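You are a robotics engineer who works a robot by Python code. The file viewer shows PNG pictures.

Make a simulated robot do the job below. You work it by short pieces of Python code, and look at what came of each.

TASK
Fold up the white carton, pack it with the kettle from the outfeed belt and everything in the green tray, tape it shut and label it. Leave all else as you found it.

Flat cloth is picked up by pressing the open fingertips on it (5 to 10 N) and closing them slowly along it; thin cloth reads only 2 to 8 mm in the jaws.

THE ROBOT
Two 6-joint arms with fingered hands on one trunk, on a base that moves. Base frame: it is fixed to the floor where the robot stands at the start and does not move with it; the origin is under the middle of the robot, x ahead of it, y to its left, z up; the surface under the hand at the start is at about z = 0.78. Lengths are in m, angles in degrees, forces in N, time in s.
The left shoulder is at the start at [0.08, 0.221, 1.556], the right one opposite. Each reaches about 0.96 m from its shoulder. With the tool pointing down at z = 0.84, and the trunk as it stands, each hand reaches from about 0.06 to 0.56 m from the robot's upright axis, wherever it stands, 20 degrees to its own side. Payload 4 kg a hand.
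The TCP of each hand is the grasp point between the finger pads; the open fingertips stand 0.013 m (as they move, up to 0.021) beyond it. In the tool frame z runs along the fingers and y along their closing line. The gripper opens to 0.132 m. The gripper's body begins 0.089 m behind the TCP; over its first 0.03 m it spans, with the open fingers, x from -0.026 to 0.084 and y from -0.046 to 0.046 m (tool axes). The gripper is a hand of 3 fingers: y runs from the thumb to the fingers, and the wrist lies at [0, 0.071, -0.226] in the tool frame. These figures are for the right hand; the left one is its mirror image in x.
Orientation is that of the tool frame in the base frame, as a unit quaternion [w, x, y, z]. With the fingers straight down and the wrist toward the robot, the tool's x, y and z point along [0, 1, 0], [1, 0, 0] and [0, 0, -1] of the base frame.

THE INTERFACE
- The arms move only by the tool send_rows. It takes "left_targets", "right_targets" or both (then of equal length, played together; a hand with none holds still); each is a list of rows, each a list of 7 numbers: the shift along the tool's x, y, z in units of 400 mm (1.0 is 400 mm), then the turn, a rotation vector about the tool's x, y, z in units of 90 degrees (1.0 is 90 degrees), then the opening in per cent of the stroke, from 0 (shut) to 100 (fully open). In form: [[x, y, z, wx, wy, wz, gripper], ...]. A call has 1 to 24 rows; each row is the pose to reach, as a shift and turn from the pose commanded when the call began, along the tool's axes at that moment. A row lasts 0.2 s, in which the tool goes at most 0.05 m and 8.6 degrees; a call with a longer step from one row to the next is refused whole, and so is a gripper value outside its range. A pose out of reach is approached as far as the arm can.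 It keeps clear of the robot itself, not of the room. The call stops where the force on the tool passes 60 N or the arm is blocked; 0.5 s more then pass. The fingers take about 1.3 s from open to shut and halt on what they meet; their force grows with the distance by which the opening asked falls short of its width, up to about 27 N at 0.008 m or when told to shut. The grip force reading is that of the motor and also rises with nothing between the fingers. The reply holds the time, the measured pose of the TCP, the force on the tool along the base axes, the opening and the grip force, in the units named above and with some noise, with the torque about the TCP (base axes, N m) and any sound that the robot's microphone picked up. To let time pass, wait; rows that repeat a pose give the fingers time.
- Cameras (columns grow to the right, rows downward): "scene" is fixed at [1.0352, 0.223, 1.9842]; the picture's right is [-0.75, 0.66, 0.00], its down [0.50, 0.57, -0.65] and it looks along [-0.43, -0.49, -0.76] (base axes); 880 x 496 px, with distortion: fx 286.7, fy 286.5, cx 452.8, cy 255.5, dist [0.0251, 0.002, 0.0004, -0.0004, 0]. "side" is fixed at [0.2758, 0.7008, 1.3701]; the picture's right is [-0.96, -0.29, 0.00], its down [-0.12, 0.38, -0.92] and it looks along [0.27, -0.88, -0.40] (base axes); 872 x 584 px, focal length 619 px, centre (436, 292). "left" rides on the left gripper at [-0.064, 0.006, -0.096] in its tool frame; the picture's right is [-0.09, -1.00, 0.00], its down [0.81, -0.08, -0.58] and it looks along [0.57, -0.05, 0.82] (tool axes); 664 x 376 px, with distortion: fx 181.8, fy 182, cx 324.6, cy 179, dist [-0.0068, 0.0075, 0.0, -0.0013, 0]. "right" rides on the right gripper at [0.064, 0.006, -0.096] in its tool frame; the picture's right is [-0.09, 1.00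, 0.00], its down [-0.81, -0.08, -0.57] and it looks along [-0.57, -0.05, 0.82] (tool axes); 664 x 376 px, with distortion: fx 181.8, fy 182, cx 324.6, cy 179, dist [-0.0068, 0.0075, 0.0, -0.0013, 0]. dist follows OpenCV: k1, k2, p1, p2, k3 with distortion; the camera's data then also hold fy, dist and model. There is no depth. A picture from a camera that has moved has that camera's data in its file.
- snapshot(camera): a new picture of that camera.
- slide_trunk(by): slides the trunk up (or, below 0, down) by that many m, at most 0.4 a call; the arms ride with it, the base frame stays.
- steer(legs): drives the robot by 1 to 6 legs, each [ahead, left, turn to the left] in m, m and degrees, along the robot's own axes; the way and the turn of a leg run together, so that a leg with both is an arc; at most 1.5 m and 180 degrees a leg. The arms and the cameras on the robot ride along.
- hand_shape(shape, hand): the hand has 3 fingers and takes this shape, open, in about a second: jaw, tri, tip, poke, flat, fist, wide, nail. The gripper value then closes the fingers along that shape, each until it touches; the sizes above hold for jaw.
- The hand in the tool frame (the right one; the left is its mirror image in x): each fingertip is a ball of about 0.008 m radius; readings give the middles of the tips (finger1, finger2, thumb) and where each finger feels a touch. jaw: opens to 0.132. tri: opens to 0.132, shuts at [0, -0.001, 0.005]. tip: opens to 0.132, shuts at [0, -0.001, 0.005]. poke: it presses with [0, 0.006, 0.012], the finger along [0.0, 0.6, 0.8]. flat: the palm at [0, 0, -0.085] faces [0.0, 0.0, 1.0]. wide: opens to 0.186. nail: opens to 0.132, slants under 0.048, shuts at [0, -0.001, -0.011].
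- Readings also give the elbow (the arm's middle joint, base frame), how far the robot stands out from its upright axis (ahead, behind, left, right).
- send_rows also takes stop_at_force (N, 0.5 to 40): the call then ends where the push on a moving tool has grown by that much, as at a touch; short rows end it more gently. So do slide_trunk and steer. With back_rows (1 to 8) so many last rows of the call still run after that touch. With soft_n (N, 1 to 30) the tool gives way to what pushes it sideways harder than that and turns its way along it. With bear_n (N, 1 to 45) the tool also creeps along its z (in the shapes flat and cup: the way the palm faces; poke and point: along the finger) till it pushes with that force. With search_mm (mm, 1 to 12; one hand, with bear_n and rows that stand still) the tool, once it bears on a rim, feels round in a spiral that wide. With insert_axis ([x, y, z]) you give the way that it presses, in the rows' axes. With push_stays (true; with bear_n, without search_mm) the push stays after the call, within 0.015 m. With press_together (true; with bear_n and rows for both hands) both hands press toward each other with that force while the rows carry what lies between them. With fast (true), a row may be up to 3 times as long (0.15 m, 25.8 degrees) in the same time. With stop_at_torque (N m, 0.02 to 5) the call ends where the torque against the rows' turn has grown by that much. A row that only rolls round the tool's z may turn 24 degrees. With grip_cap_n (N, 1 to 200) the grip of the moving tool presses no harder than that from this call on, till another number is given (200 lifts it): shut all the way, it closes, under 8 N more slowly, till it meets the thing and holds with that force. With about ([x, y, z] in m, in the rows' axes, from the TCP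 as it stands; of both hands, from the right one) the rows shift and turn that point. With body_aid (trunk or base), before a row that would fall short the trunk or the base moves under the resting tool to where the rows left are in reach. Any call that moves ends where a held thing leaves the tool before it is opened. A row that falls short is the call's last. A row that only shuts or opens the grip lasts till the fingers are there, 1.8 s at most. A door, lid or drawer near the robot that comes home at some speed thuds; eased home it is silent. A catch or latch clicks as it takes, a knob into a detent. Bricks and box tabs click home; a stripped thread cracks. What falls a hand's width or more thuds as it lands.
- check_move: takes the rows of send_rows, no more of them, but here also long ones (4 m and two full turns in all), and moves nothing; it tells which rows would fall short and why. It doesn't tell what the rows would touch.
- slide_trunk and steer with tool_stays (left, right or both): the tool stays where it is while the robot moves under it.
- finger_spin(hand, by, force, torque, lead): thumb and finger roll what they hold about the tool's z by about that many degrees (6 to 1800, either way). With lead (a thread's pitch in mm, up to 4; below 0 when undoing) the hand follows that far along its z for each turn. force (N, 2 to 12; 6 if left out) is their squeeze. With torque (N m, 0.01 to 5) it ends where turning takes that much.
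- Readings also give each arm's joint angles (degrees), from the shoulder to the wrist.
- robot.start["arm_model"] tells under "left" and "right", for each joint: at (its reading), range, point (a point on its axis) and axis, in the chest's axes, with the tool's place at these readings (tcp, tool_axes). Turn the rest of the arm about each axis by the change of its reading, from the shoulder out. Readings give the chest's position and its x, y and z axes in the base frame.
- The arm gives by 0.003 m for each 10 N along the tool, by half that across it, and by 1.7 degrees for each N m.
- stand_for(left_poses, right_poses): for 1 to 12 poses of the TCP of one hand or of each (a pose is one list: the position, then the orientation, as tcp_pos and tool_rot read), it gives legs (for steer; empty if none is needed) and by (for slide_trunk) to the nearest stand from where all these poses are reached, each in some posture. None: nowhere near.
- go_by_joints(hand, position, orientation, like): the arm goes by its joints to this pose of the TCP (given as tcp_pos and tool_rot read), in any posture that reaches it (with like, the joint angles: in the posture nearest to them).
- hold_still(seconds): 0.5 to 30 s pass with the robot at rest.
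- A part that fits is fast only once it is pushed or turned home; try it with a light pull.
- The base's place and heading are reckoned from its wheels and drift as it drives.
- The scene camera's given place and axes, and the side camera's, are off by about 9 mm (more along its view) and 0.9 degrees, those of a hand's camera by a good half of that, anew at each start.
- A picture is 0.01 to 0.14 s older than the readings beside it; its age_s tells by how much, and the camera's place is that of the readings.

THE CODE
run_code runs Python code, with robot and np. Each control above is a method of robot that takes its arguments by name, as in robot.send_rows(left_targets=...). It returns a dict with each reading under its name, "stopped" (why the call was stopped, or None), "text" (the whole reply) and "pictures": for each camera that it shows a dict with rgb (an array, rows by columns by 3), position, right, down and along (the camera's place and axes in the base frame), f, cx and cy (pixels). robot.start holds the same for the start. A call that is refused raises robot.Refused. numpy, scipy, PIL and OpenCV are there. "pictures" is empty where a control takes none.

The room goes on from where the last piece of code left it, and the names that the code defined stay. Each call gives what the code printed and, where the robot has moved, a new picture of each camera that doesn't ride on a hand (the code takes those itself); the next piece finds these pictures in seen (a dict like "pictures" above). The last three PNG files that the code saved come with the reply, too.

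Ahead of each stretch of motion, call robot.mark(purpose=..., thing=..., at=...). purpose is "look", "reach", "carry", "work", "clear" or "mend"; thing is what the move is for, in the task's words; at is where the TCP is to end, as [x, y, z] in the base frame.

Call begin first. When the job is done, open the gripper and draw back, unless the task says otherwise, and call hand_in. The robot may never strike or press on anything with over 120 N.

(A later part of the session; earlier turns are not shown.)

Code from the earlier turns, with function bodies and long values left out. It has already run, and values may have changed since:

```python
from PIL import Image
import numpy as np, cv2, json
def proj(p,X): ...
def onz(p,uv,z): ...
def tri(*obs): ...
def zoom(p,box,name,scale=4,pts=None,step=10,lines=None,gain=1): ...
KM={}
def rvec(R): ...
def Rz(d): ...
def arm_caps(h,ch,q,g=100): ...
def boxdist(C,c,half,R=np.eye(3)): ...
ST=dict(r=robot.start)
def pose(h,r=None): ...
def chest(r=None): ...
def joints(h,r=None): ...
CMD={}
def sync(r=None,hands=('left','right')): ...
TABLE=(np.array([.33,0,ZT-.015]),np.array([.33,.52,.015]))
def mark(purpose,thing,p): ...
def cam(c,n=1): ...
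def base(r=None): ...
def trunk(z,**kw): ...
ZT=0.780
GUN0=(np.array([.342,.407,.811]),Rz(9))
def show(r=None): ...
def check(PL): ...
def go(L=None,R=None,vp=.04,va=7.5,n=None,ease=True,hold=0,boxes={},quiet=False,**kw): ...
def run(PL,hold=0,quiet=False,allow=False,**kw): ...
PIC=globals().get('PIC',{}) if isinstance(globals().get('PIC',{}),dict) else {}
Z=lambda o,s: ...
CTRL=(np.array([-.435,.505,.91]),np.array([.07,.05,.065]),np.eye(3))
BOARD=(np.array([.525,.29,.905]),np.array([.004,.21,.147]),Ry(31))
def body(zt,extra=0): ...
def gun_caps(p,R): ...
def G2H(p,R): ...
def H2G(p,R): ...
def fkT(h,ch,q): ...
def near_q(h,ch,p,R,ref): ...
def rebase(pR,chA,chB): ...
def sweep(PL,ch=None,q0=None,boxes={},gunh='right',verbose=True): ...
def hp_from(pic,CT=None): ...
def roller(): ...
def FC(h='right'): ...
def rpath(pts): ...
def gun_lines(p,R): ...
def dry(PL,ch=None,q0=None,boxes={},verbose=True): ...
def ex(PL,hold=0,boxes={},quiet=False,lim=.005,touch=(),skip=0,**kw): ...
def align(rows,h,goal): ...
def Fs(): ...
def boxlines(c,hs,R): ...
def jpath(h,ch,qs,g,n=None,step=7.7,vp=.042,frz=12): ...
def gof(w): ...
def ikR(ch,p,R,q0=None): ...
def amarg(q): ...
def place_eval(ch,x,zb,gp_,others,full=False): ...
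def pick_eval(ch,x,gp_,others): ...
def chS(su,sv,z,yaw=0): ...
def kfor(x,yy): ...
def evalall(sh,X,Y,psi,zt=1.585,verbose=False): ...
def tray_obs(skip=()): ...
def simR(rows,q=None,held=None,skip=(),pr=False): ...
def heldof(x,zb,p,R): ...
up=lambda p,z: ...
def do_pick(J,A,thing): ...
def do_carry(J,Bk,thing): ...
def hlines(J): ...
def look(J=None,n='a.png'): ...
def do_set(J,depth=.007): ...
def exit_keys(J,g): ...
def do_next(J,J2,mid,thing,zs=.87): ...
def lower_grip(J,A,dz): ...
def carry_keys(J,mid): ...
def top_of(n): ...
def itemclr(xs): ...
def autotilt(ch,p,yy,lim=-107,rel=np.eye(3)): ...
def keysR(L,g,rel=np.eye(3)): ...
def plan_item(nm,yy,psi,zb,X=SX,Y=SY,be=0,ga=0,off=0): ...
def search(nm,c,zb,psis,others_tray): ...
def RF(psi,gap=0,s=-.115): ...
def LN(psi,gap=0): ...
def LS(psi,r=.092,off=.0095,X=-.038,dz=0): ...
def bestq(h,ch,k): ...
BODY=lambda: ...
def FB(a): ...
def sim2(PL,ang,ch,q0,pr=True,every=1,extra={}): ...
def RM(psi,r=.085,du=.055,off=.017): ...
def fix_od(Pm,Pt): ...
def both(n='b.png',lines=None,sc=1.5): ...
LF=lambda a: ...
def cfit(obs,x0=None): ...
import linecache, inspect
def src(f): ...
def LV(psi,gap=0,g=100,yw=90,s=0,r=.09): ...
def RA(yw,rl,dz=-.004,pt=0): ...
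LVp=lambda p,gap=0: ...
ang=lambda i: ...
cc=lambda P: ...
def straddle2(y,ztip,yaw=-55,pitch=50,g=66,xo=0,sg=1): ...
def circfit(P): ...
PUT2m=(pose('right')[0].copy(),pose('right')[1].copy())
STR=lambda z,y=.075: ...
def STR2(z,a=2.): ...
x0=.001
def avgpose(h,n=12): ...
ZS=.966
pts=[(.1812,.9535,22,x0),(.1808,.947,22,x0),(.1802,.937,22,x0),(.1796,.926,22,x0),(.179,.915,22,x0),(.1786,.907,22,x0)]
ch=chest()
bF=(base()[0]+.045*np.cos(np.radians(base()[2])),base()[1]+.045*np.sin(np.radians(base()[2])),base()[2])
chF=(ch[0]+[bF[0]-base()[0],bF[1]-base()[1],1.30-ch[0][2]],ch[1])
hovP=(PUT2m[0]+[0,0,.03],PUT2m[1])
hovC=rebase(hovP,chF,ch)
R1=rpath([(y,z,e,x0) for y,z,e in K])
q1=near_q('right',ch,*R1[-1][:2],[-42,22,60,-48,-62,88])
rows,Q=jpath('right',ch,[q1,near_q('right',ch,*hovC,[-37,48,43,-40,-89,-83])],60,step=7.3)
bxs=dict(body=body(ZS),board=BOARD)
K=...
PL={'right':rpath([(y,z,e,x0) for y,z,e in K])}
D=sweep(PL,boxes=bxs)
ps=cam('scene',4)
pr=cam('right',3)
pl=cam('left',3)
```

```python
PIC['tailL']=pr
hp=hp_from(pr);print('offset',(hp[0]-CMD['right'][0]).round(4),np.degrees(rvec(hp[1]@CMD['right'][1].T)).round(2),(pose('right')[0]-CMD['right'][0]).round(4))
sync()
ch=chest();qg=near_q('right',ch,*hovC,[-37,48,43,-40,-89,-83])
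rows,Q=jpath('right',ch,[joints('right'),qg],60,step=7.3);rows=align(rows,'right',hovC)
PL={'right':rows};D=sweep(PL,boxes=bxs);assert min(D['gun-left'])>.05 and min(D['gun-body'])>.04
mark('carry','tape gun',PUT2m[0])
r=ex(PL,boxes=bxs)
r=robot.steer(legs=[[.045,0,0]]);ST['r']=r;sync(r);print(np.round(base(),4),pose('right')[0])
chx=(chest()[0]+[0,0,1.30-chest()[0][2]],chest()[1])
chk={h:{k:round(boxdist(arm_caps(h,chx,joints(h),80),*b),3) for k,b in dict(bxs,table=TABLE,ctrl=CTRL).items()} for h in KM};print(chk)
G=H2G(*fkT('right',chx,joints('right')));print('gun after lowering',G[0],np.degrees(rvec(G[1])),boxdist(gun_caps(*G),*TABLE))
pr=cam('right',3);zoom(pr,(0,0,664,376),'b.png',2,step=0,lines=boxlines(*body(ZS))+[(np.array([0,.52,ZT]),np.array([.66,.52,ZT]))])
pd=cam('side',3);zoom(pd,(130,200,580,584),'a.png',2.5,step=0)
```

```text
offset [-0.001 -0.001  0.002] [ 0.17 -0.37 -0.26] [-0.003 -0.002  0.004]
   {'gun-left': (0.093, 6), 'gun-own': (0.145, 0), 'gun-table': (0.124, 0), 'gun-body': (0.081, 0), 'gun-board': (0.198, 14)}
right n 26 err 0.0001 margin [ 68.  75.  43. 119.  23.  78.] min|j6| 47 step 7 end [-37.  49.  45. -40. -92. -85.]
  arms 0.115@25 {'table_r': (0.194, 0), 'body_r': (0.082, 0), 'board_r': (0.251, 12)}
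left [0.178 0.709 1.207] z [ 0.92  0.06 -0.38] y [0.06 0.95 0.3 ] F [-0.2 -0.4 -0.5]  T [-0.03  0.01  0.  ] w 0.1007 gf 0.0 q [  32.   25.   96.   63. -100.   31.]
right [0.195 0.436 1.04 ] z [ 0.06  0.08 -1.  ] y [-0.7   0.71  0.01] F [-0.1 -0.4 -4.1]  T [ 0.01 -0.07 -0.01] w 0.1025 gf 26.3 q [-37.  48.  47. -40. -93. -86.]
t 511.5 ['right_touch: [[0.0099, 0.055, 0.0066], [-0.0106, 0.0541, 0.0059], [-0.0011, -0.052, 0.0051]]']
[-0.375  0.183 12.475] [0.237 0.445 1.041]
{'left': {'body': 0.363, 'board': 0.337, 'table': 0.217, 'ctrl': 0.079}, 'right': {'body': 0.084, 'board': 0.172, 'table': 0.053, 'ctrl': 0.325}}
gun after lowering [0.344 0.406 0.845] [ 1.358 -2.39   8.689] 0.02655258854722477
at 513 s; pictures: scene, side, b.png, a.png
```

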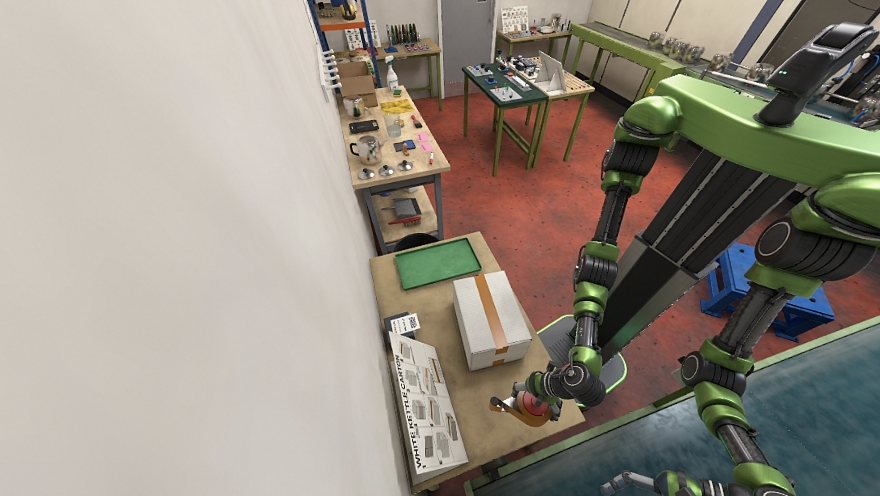

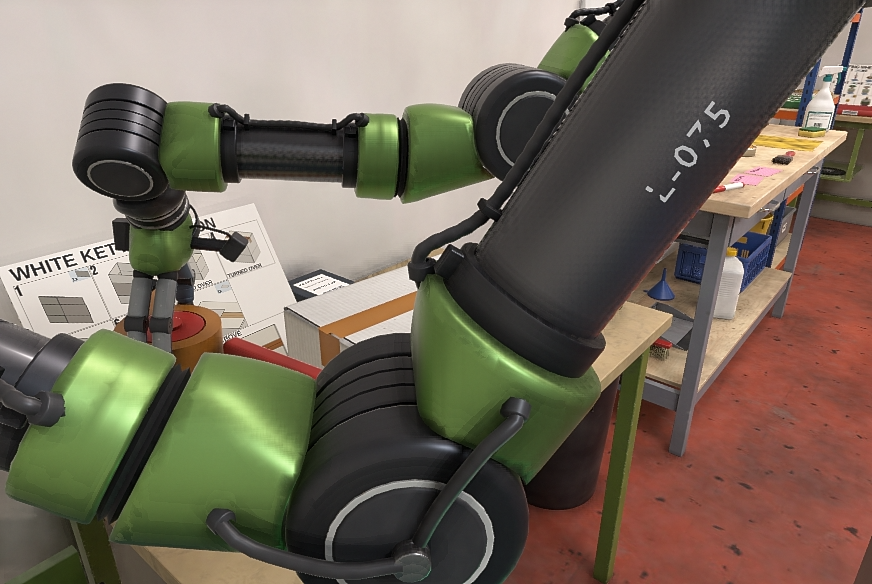

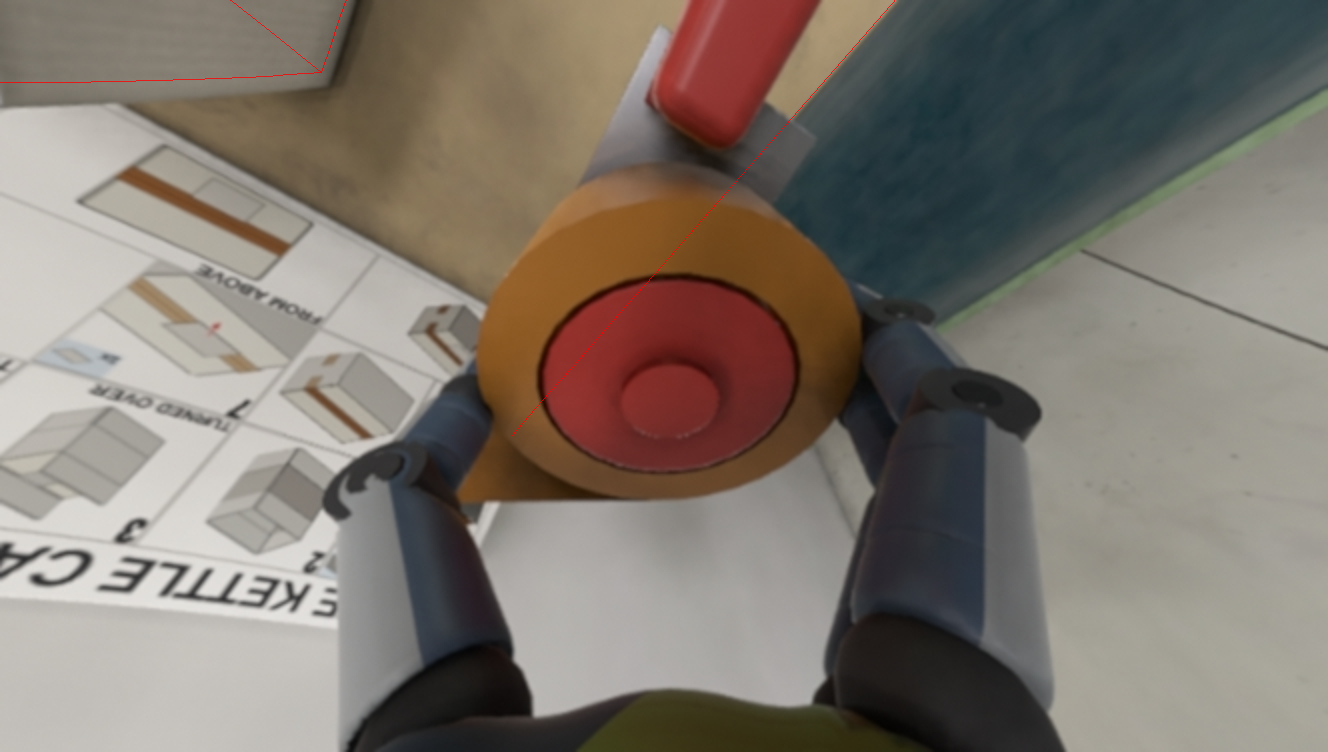

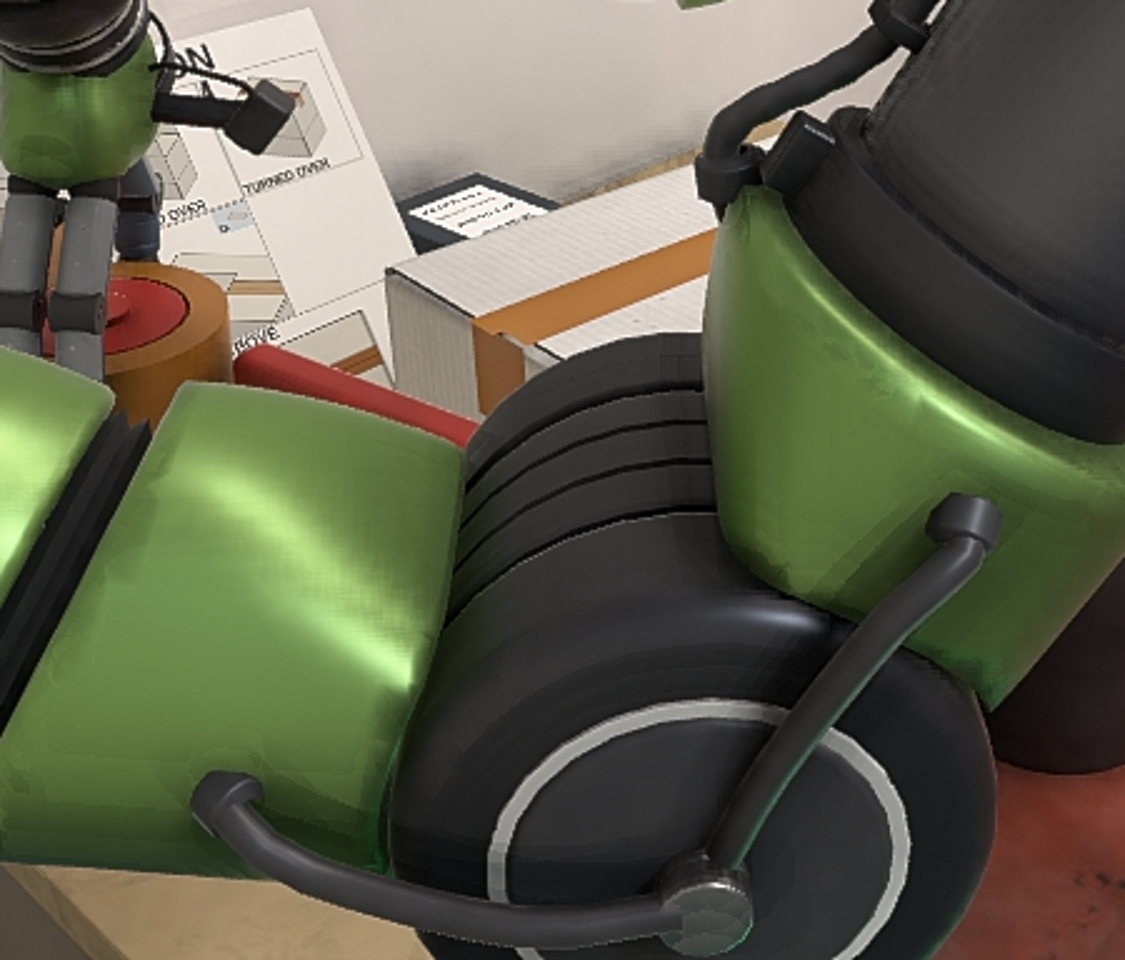

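```python
r=trunk(1.30)
tgt=G2H(np.array([.342,.408,.811]),Rz(9));print(tgt[0],PUT2m[0])
r=go(R=[(tgt[0]+[0,0,.008],tgt[1],60)],vp=.015,quiet=True,boxes=bxs);print(Fs())
r=run({'right':[(tgt[0]+[0,0,z],tgt[1],60) for z in(.005,.002,-.001,-.004,-.006)]},stop_at_force=3.5);print(Fs())
```

```text
left [0.22  0.718 1.011] z [ 0.92  0.06 -0.38] y [0.06 0.95 0.29] F [ 0.5  0.1 -0.3]  T [ 0.04 -0.01 -0.01] w 0.1007 gf 0.1 q [  32.   25.   96.   63. -100.   31.]
right [0.238 0.446 0.843] z [ 0.06  0.08 -1.  ] y [-0.7   0.71  0.01] F [-0.3  0.1 -4.7]  T [ 0.02 -0.08  0.  ] w 0.1031 gf 27.6 q [-37.  48.  47. -40. -93. -86.]
t 516.3 ['right_touch: [[0.0099, 0.0554, 0.0062], [-0.0114, 0.0544, 0.0062], [-0.0013, -0.0509, 0.0051]]']
chest [-0.371  0.185  1.3  ]
[0.23  0.448 0.815] [0.237 0.445 0.815]
{'left': [0.5, 0.2, 0.1], 'right': [-0.7, -0.3, -4.5]}
STOPPED: stopped in row 5 (right hand): the force on the tool changed by as much as was asked; the commanded pose now lies on the row's line, as far along as the tool got
left [0.221 0.719 1.009] z [ 0.92  0.06 -0.38] y [0.06 0.95 0.29] F [ 0.2 -1.   0.2]  T [-0.03 -0.01 -0.03] w 0.1007 gf 0.0 q [  32.   25.   96.   63. -100.   31.]
right [0.23  0.449 0.815] z [ 0.02  0.05 -1.  ] y [-0.71  0.71  0.02] F [-0.   0.1 -3.7]  T [-0.03 -0.04 -0.01] w 0.1031 gf 27.0 q [-38.  51.  37. -39. -89. -83.]
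t 518.8 ['right_touch: [[0.0098, 0.0548, 0.0055], [-0.0109, 0.0535, 0.0057], [-0.0011, -0.0507, 0.0048]]']
{'left': [0.2, -1.0, 0.2], 'right': [-0.0, 0.1, -3.7]}
at 519 s; pictures: scene, side
```

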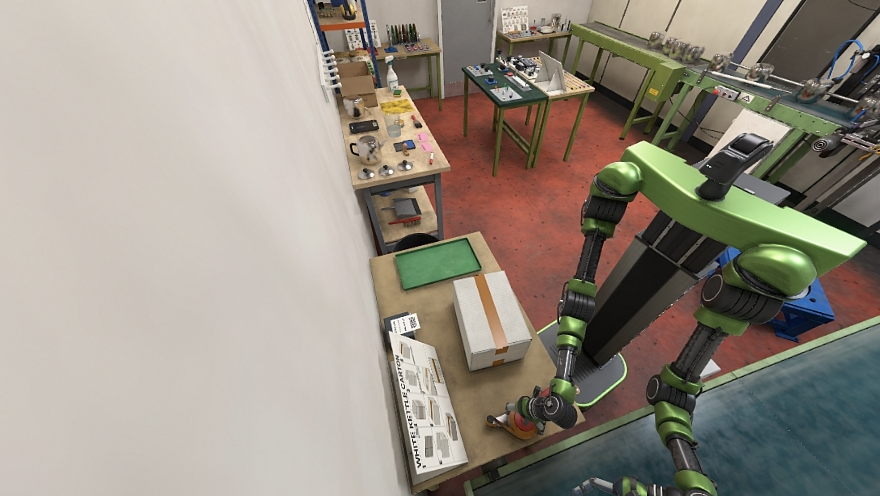

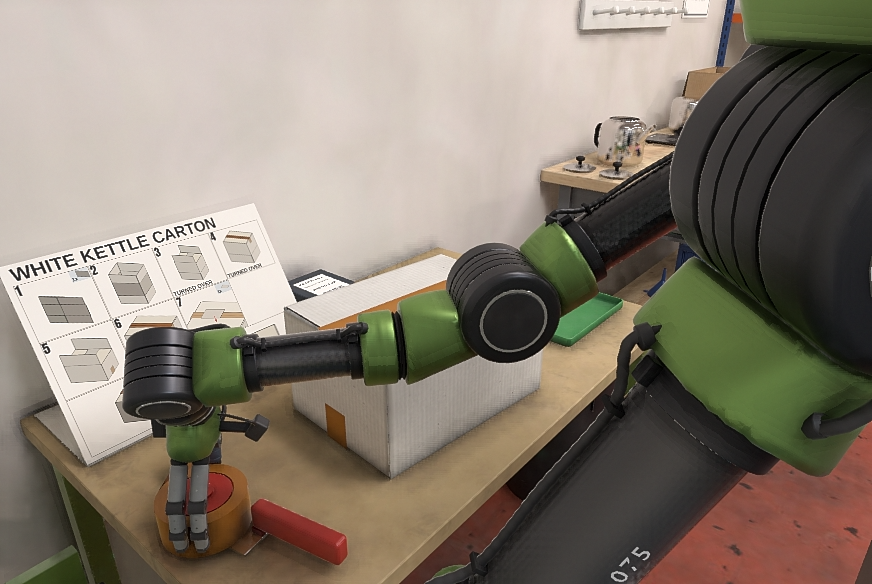

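```python
p,R=CMD['right'];p=p+[0,0,-.001]
mark('clear','tape gun',p+[0,0,.075])
r=run({'right':[(p,R,80),(p,R,100)]+[(p-R[:,2]*d,R,100) for d in(.010,.032,.058,.075)]},quiet=True);show(r)
pr=cam('right',3);zoom(pr,(170,0,500,260),'a.png',3,step=0,lines=gun_lines(*GUN0))
print(list(PIC.keys()))
for k in PIC:
    p=PIC[k]
    if isinstance(p,dict) and 'position' in p:
        uv=proj(p,np.array([.53,-.03,.86]));d=np.linalg.norm(np.array(p['position'])-[.53,-.03,.86])
        if np.isfinite(uv).all() and 0<uv[0]<p['rgb'].shape[1] and 0<uv[1]<p['rgb'].shape[0] and d<.55: print(k,uv.round(0),round(d,2),np.round(p['position'],2))
```

```text
left [0.22  0.719 1.009] z [ 0.92  0.06 -0.38] y [0.06 0.95 0.29] F [-0.4 -0.6 -0.2]  T [-0.01 -0.03 -0.02] w 0.1007 gf 0.2 q [  32.   25.   96.   63. -100.   31.]
right [0.227 0.444 0.889] z [ 0.02  0.05 -1.  ] y [-0.7   0.71  0.02] F [-0.1 -0.   1. ]  T [ 0.02 -0.01  0.02] w 0.1319 gf 0.1 q [ -37.   49.   53.  -40. -100.  -92.]
t 521.2 []
['tray1', 'seamR', 'seamL', 'seamS', 'seamD', 'gunA', 'gunB', 'ketL', 'grip0', 'grip1', 'slipR', 'slipS', 'gripL', 'ketL2', 'ket1', 'tray2', 'ketS', 'ket2', 'ket3', 'ket4', 'ket5', 'trayS', 'ket6', 'ket7', 'ket8', 'tray3', 'or0', 'trayG', 'tray4', 'packed', 'trayE', 'lblL', 'dl', 'dr', 'topL', 'topR', 'flapsS', 'gunA2', 'gunB2', 'grip0b', 'grip1b', 'preL', 'preR', 'grip2b', 'tailL']
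tray1 [381. 129.] 0.43 [0.47 0.08 1.27]
seamR [360.  32.] 0.44 [0.29 0.05 1.22]
seamL [304. 138.] 0.53 [0.15 0.17 1.17]
gripL [399. 162.] 0.53 [0.19 0.19 1.2 ]
ket7 [315. 297.] 0.44 [0.16 0.15 1.02]
ket8 [341. 235.] 0.52 [0.16 0.16 1.18]
trayG [427. 287.] 0.52 [ 0.23 -0.37  1.11]
tray4 [573. 136.] 0.45 [ 0.15 -0.22  1.01]
packed [196. 173.] 0.5 [ 0.14 -0.08  1.17]
lblL [388. 179.] 0.42 [ 0.51 -0.04  1.28]
dr [271. 178.] 0.51 [ 0.16 -0.22  1.16]
topR [344. 264.] 0.43 [ 0.16 -0.08  1.07]
grip1b [211. 109.] 0.53 [ 0.07 -0.16  1.09]
preR [225. 136.] 0.53 [ 0.08 -0.11  1.14]
grip2b [251. 148.] 0.52 [0.12 0.17 1.11]
at 521 s; pictures: scene, side, a.png
```

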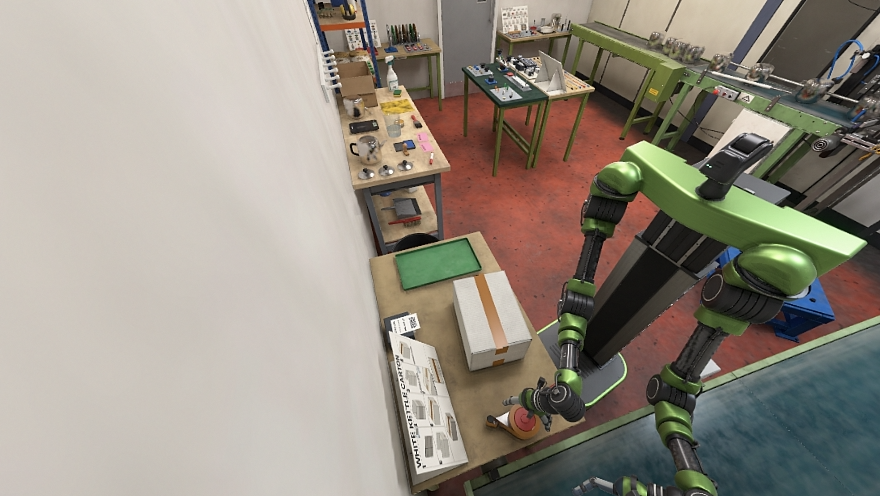

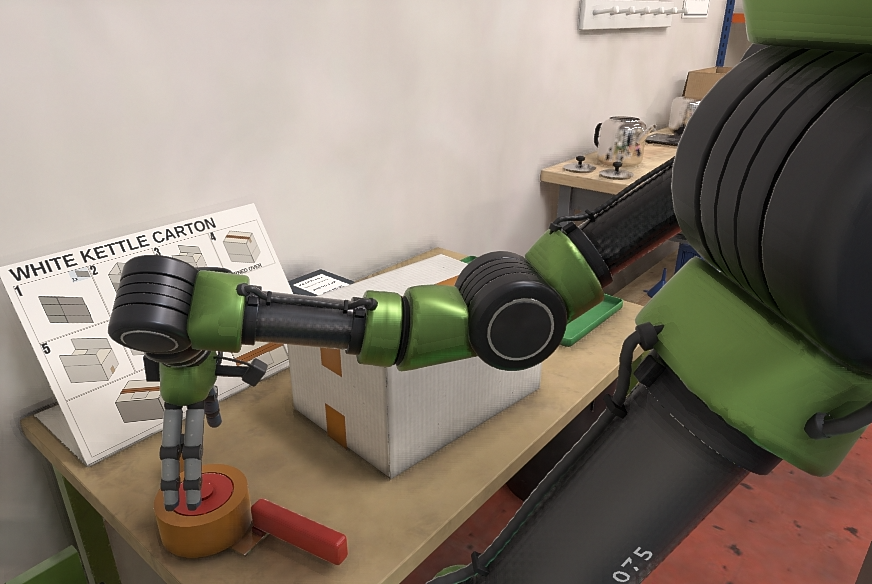

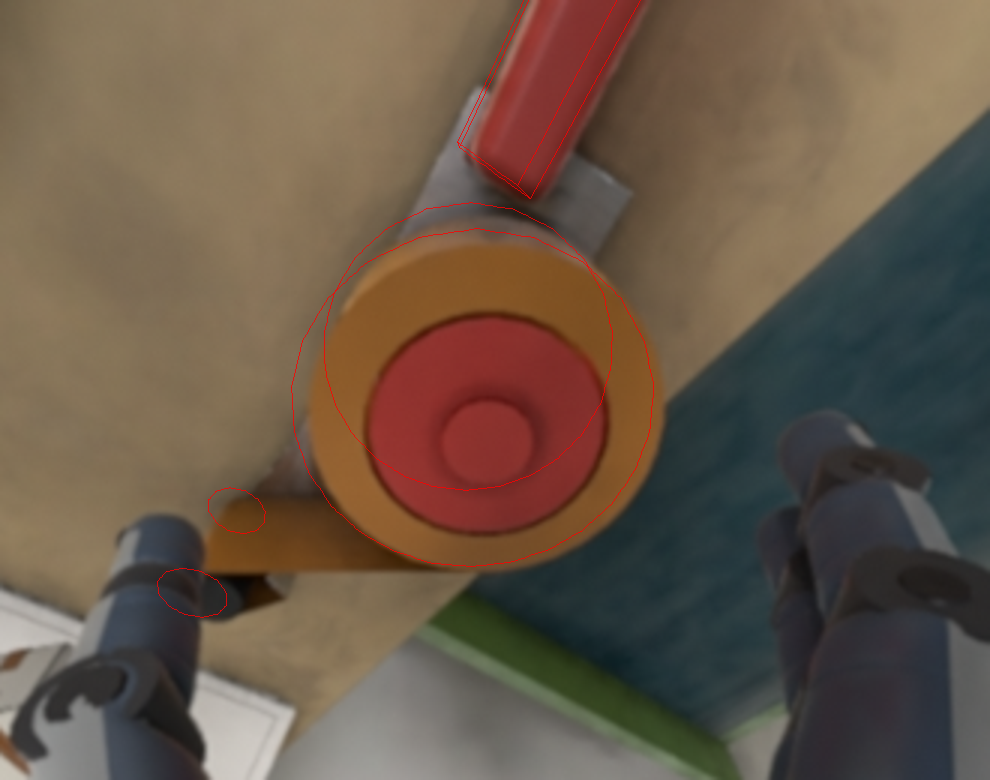

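```python
names=['lblL','tray1','tray4','trayG','topR','packed'];LZ={}
im=Image.new('RGB',(1500,1000))
for i,k in enumerate(names):
    p=PIC[k];uv=proj(p,np.array([.555,-.03,.84])).round().astype(int);o=(uv[0]-50,uv[1]-50);LZ[k]=o
    im.paste(zoom(p,(o[0],o[1],o[0]+100,o[1]+100),None,5,step=0),(500*(i%3),500*(i//3)))
im.save('a.png');print(LZ)
ps=cam('scene',8);zoom(ps,(375,295,440,350),'b.png',16,step=0)
pd=cam('side',6);zoom(pd,(270,250,370,320),'c.png',12,step=0)
```

```text
{'lblL': (np.int64(334), np.int64(119)), 'tray1': (np.int64(327), np.int64(69)), 'tray4': (np.int64(505), np.int64(88)), 'trayG': (np.int64(367), np.int64(237)), 'topR': (np.int64(292), np.int64(214)), 'packed': (np.int64(145), np.int64(122))}
at 521 s; pictures: a.png, b.png, c.png
```

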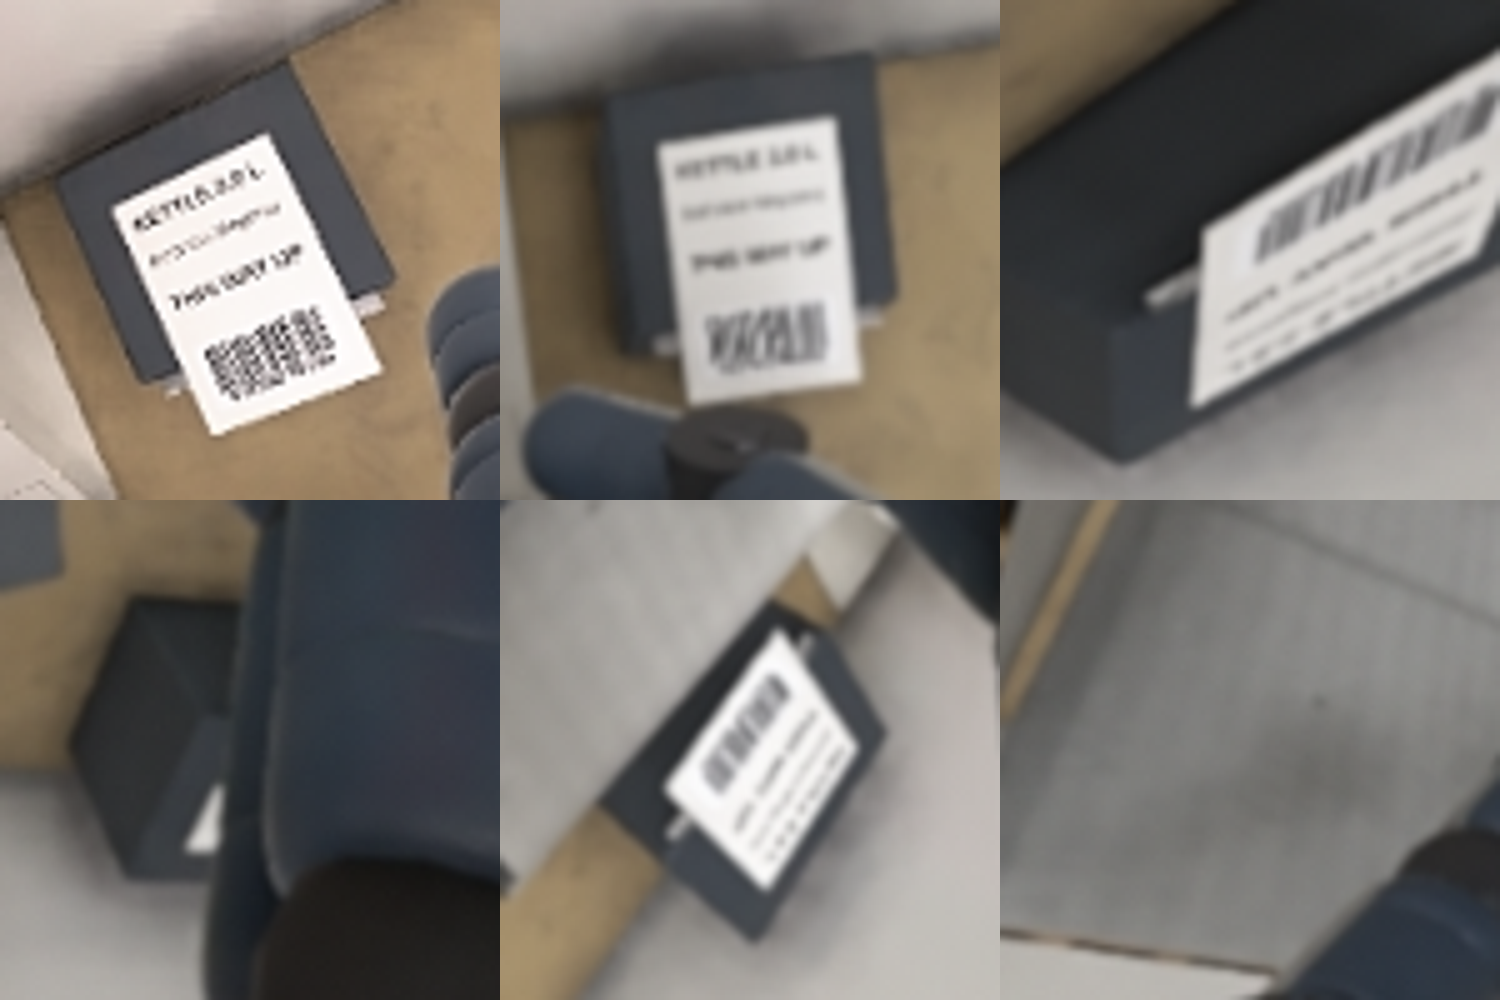

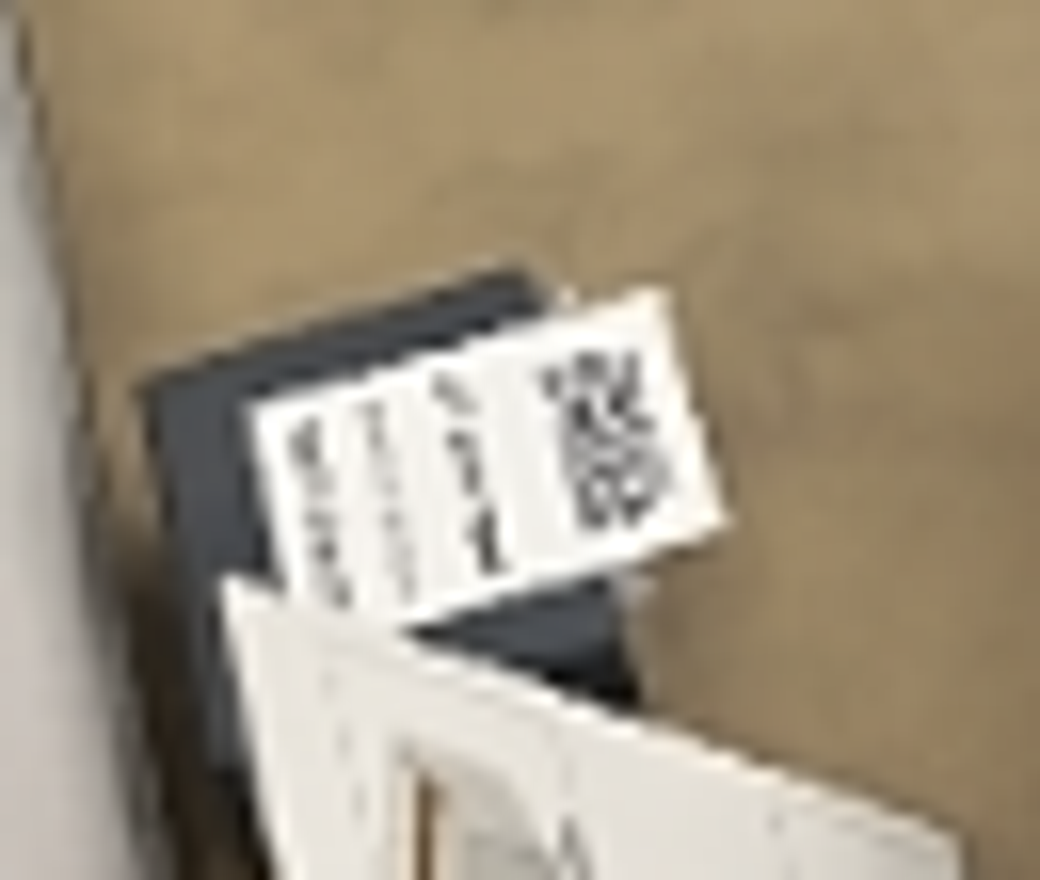

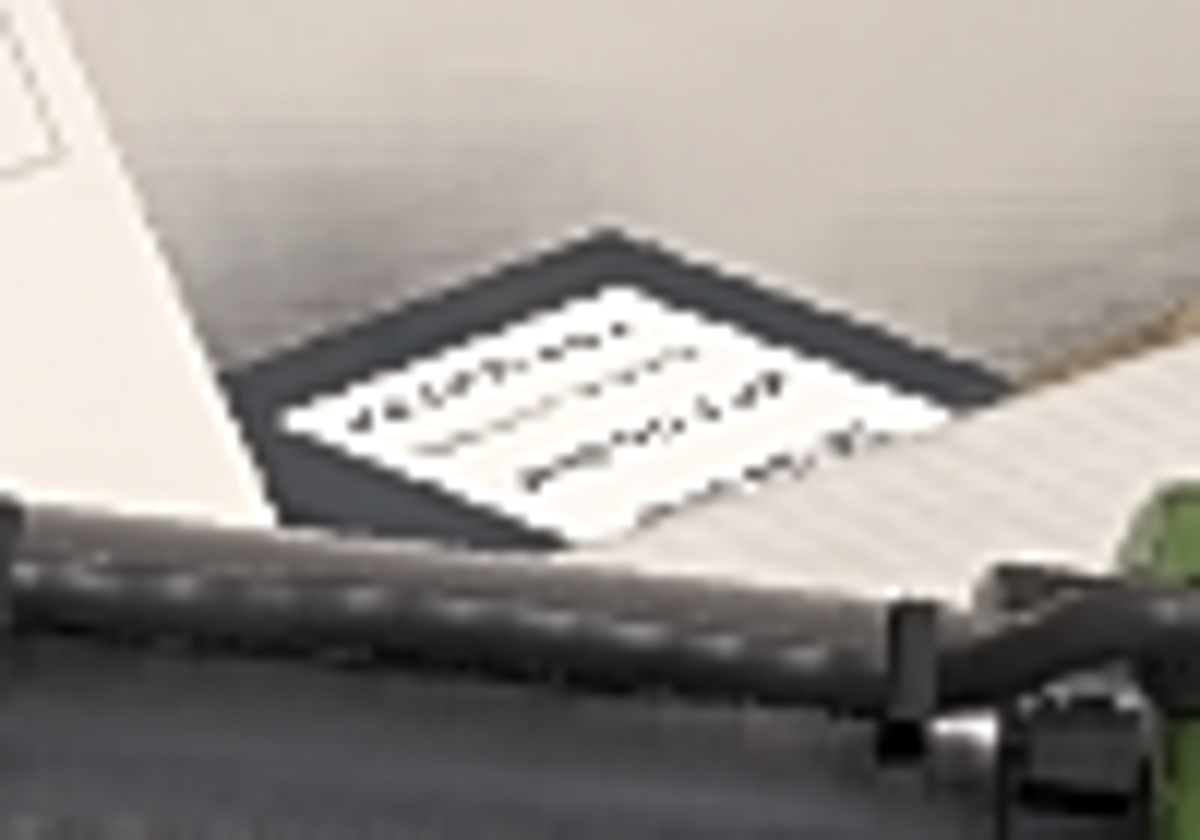

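```python
ZL={k:Z(LZ[k],5) for k in LZ};Zs_=Z((375,295),16);Zd_=Z((270,250),12)
O=lambda k,x,y:(PIC[k],ZL[k](x,y))
F={'lab BL':[O('lblL',112,208),O('topR',358,246),O('tray1',158,143),(pd,Zd_(278,420))],
'lab BR':[O('lblL',268,133),O('topR',268,391),O('tray4',192,407),O('tray1',336,117),(ps,Zs_(247,403)),(pd,Zd_(620,283))],
'lab FR':[O('lblL',382,372),O('topR',165,293),O('tray4',205,228),O('tray1',362,381),(ps,Zs_(662,288))],
'lab FL':[O('lblL',214,434),O('topR',283,130),O('tray1',188,403),(ps,Zs_(730,520))],
'box BR':[O('lblL',290,62),O('topR',255,442),O('tray4',122,462),O('tray1',376,53),(ps,Zs_(138,385)),(pd,Zd_(610,228))],
'box FR':[O('lblL',396,280),O('topR',168,355),O('tray4',112,322),O('tray1',398,298),(ps,Zs_(517,265))],
'box BL':[O('lblL',57,178),O('topR',385,232)],
'bar R':[O('lblL',382,302),O('topR',170,333),O('tray4',148,300),(ps,Zs_(567,295))]}
LB={}
for k,v in F.items(): X,e=tri(*v);LB[k]=X;print(k,X.round(4),e)
print('box bottom',onz(*O('topR',272,97),ZT),onz(*O('topR',97,303),ZT))
print('len',np.linalg.norm(LB['lab BR']-LB['lab FR']),np.linalg.norm(LB['lab BL']-LB['lab FL']),'wid',np.linalg.norm(LB['lab FR']-LB['lab FL']),np.linalg.norm(LB['lab BR']-LB['lab BL']))
# best picture of the board
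best=[]
for k in PIC:
    p=PIC[k]
    if isinstance(p,dict) and 'position' in p:
        uv=proj(p,np.array([.48,.22,.83]));d=np.linalg.norm(np.array(p['position'])-[.48,.22,.83])
        if np.isfinite(uv).all() and 30<uv[0]<p['rgb'].shape[1]-30 and 30<uv[1]<p['rgb'].shape[0]-30: best.append((round(d/p['f']*1000,2),k,uv.round(0).tolist()))
print(sorted(best)[:8])
zoom(pd,(190,270,310,400),'a.png',8,step=0)
pr=cam('right',4);zoom(pr,(0,60,260,376),'b.png',3.5,step=0)
```

```text
lab BL [0.601 0.012 0.858] [0.0062, 0.0037, 0.0037, 0.0034]
lab BR [ 0.601 -0.064  0.858] [0.0061, 0.0043, 0.0041, 0.0031, 0.0039, 0.0033]
lab FR [ 0.488 -0.064  0.858] [0.0063, 0.005, 0.0035, 0.0032, 0.002]
lab FL [0.488 0.012 0.861] [0.0053, 0.0033, 0.0026, 0.0013]
box BR [ 0.627 -0.084  0.854] [0.0048, 0.0043, 0.0052, 0.0034, 0.0046, 0.003]
box FR [ 0.522 -0.083  0.854] [0.0053, 0.0015, 0.0053, 0.0037, 0.0052]
box BL [0.625 0.031 0.856] [0.0049, 0.0049]
bar R [ 0.513 -0.074  0.854] [0.0034, 0.0044, 0.0013, 0.0016]
box bottom [0.585 0.047 0.78 ] [ 0.567 -0.09   0.78 ]
len 0.11330129747774047 0.11265415275804727 wid 0.07542572657388717 0.07593532609958782
[(np.float64(1.81), 'flapsS', [241.0, 354.0]), (np.float64(1.81), 'seamD', [241.0, 354.0]), (np.float64(2.1), 'ket7', [436.0, 241.0]), (np.float64(2.13), 'preL', [147.0, 131.0]), (np.float64(2.27), 'gunB', [74.0, 164.0]), (np.float64(2.42), 'slipR', [137.0, 150.0]), (np.float64(2.51), 'tailL', [280.0, 179.0]), (np.float64(2.54), 'grip2b', [126.0, 47.0])]
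at 521 s; pictures: a.png, b.png
```

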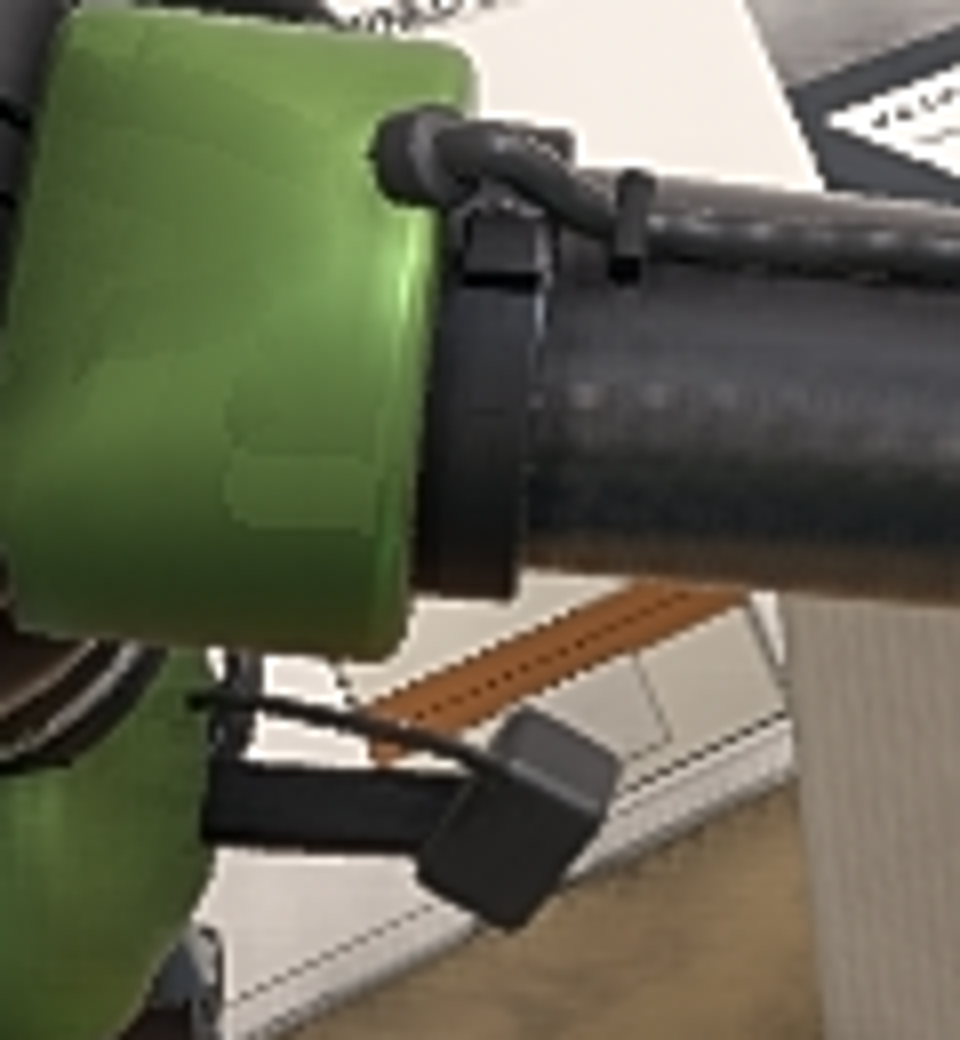

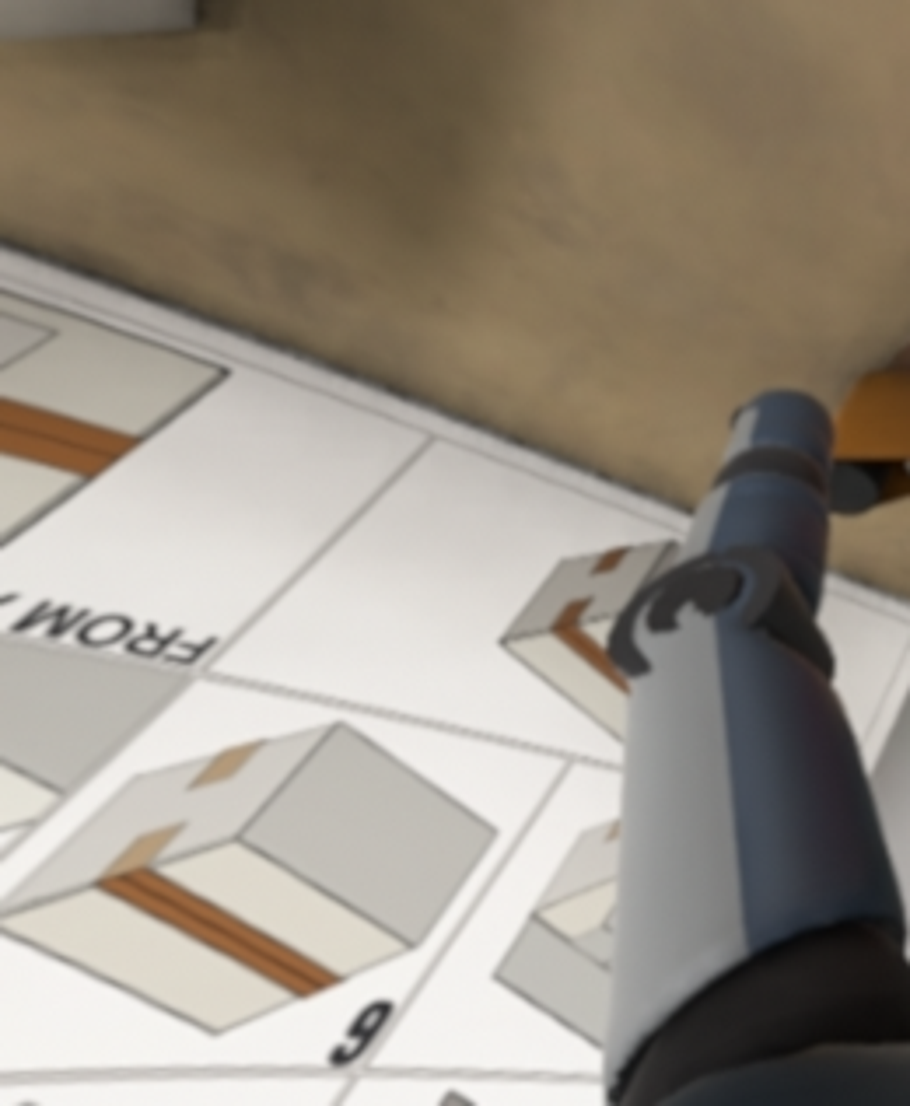

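```python
def rect(p,o,ex_,ey,w,h,res,name):
    xs=np.arange(0,w,res);ys=np.arange(0,h,res);X=o+xs[None,:,None]*ex_+ys[:,None,None]*ey;uv=proj(p,X).astype(np.float32)
    im=cv2.remap(np.asarray(p['rgb'],np.float32),uv[...,0],uv[...,1],cv2.INTER_CUBIC);Image.fromarray(np.clip(im,0,255).astype(np.uint8)).save(name)
import cv2
c_,h_,R_=BOARD;up_=R_[:,2];rt_=-R_[:,1]
rect(PIC['seamD'],c_-rt_*.22+up_*.06-R_[:,0]*.004,rt_,-up_,.44,.22,.0003,'a.png')
ps=cam('scene',6);zoom(ps,(440,255,545,385),'b.png',8,step=0,lines=boxlines(*body(ZS)))
pd=cam('side',4);zoom(pd,(270,230,560,490),'c.png',4,step=0,lines=boxlines(*body(ZS)))
```

```text
at 521 s; pictures: a.png, b.png, c.png
```

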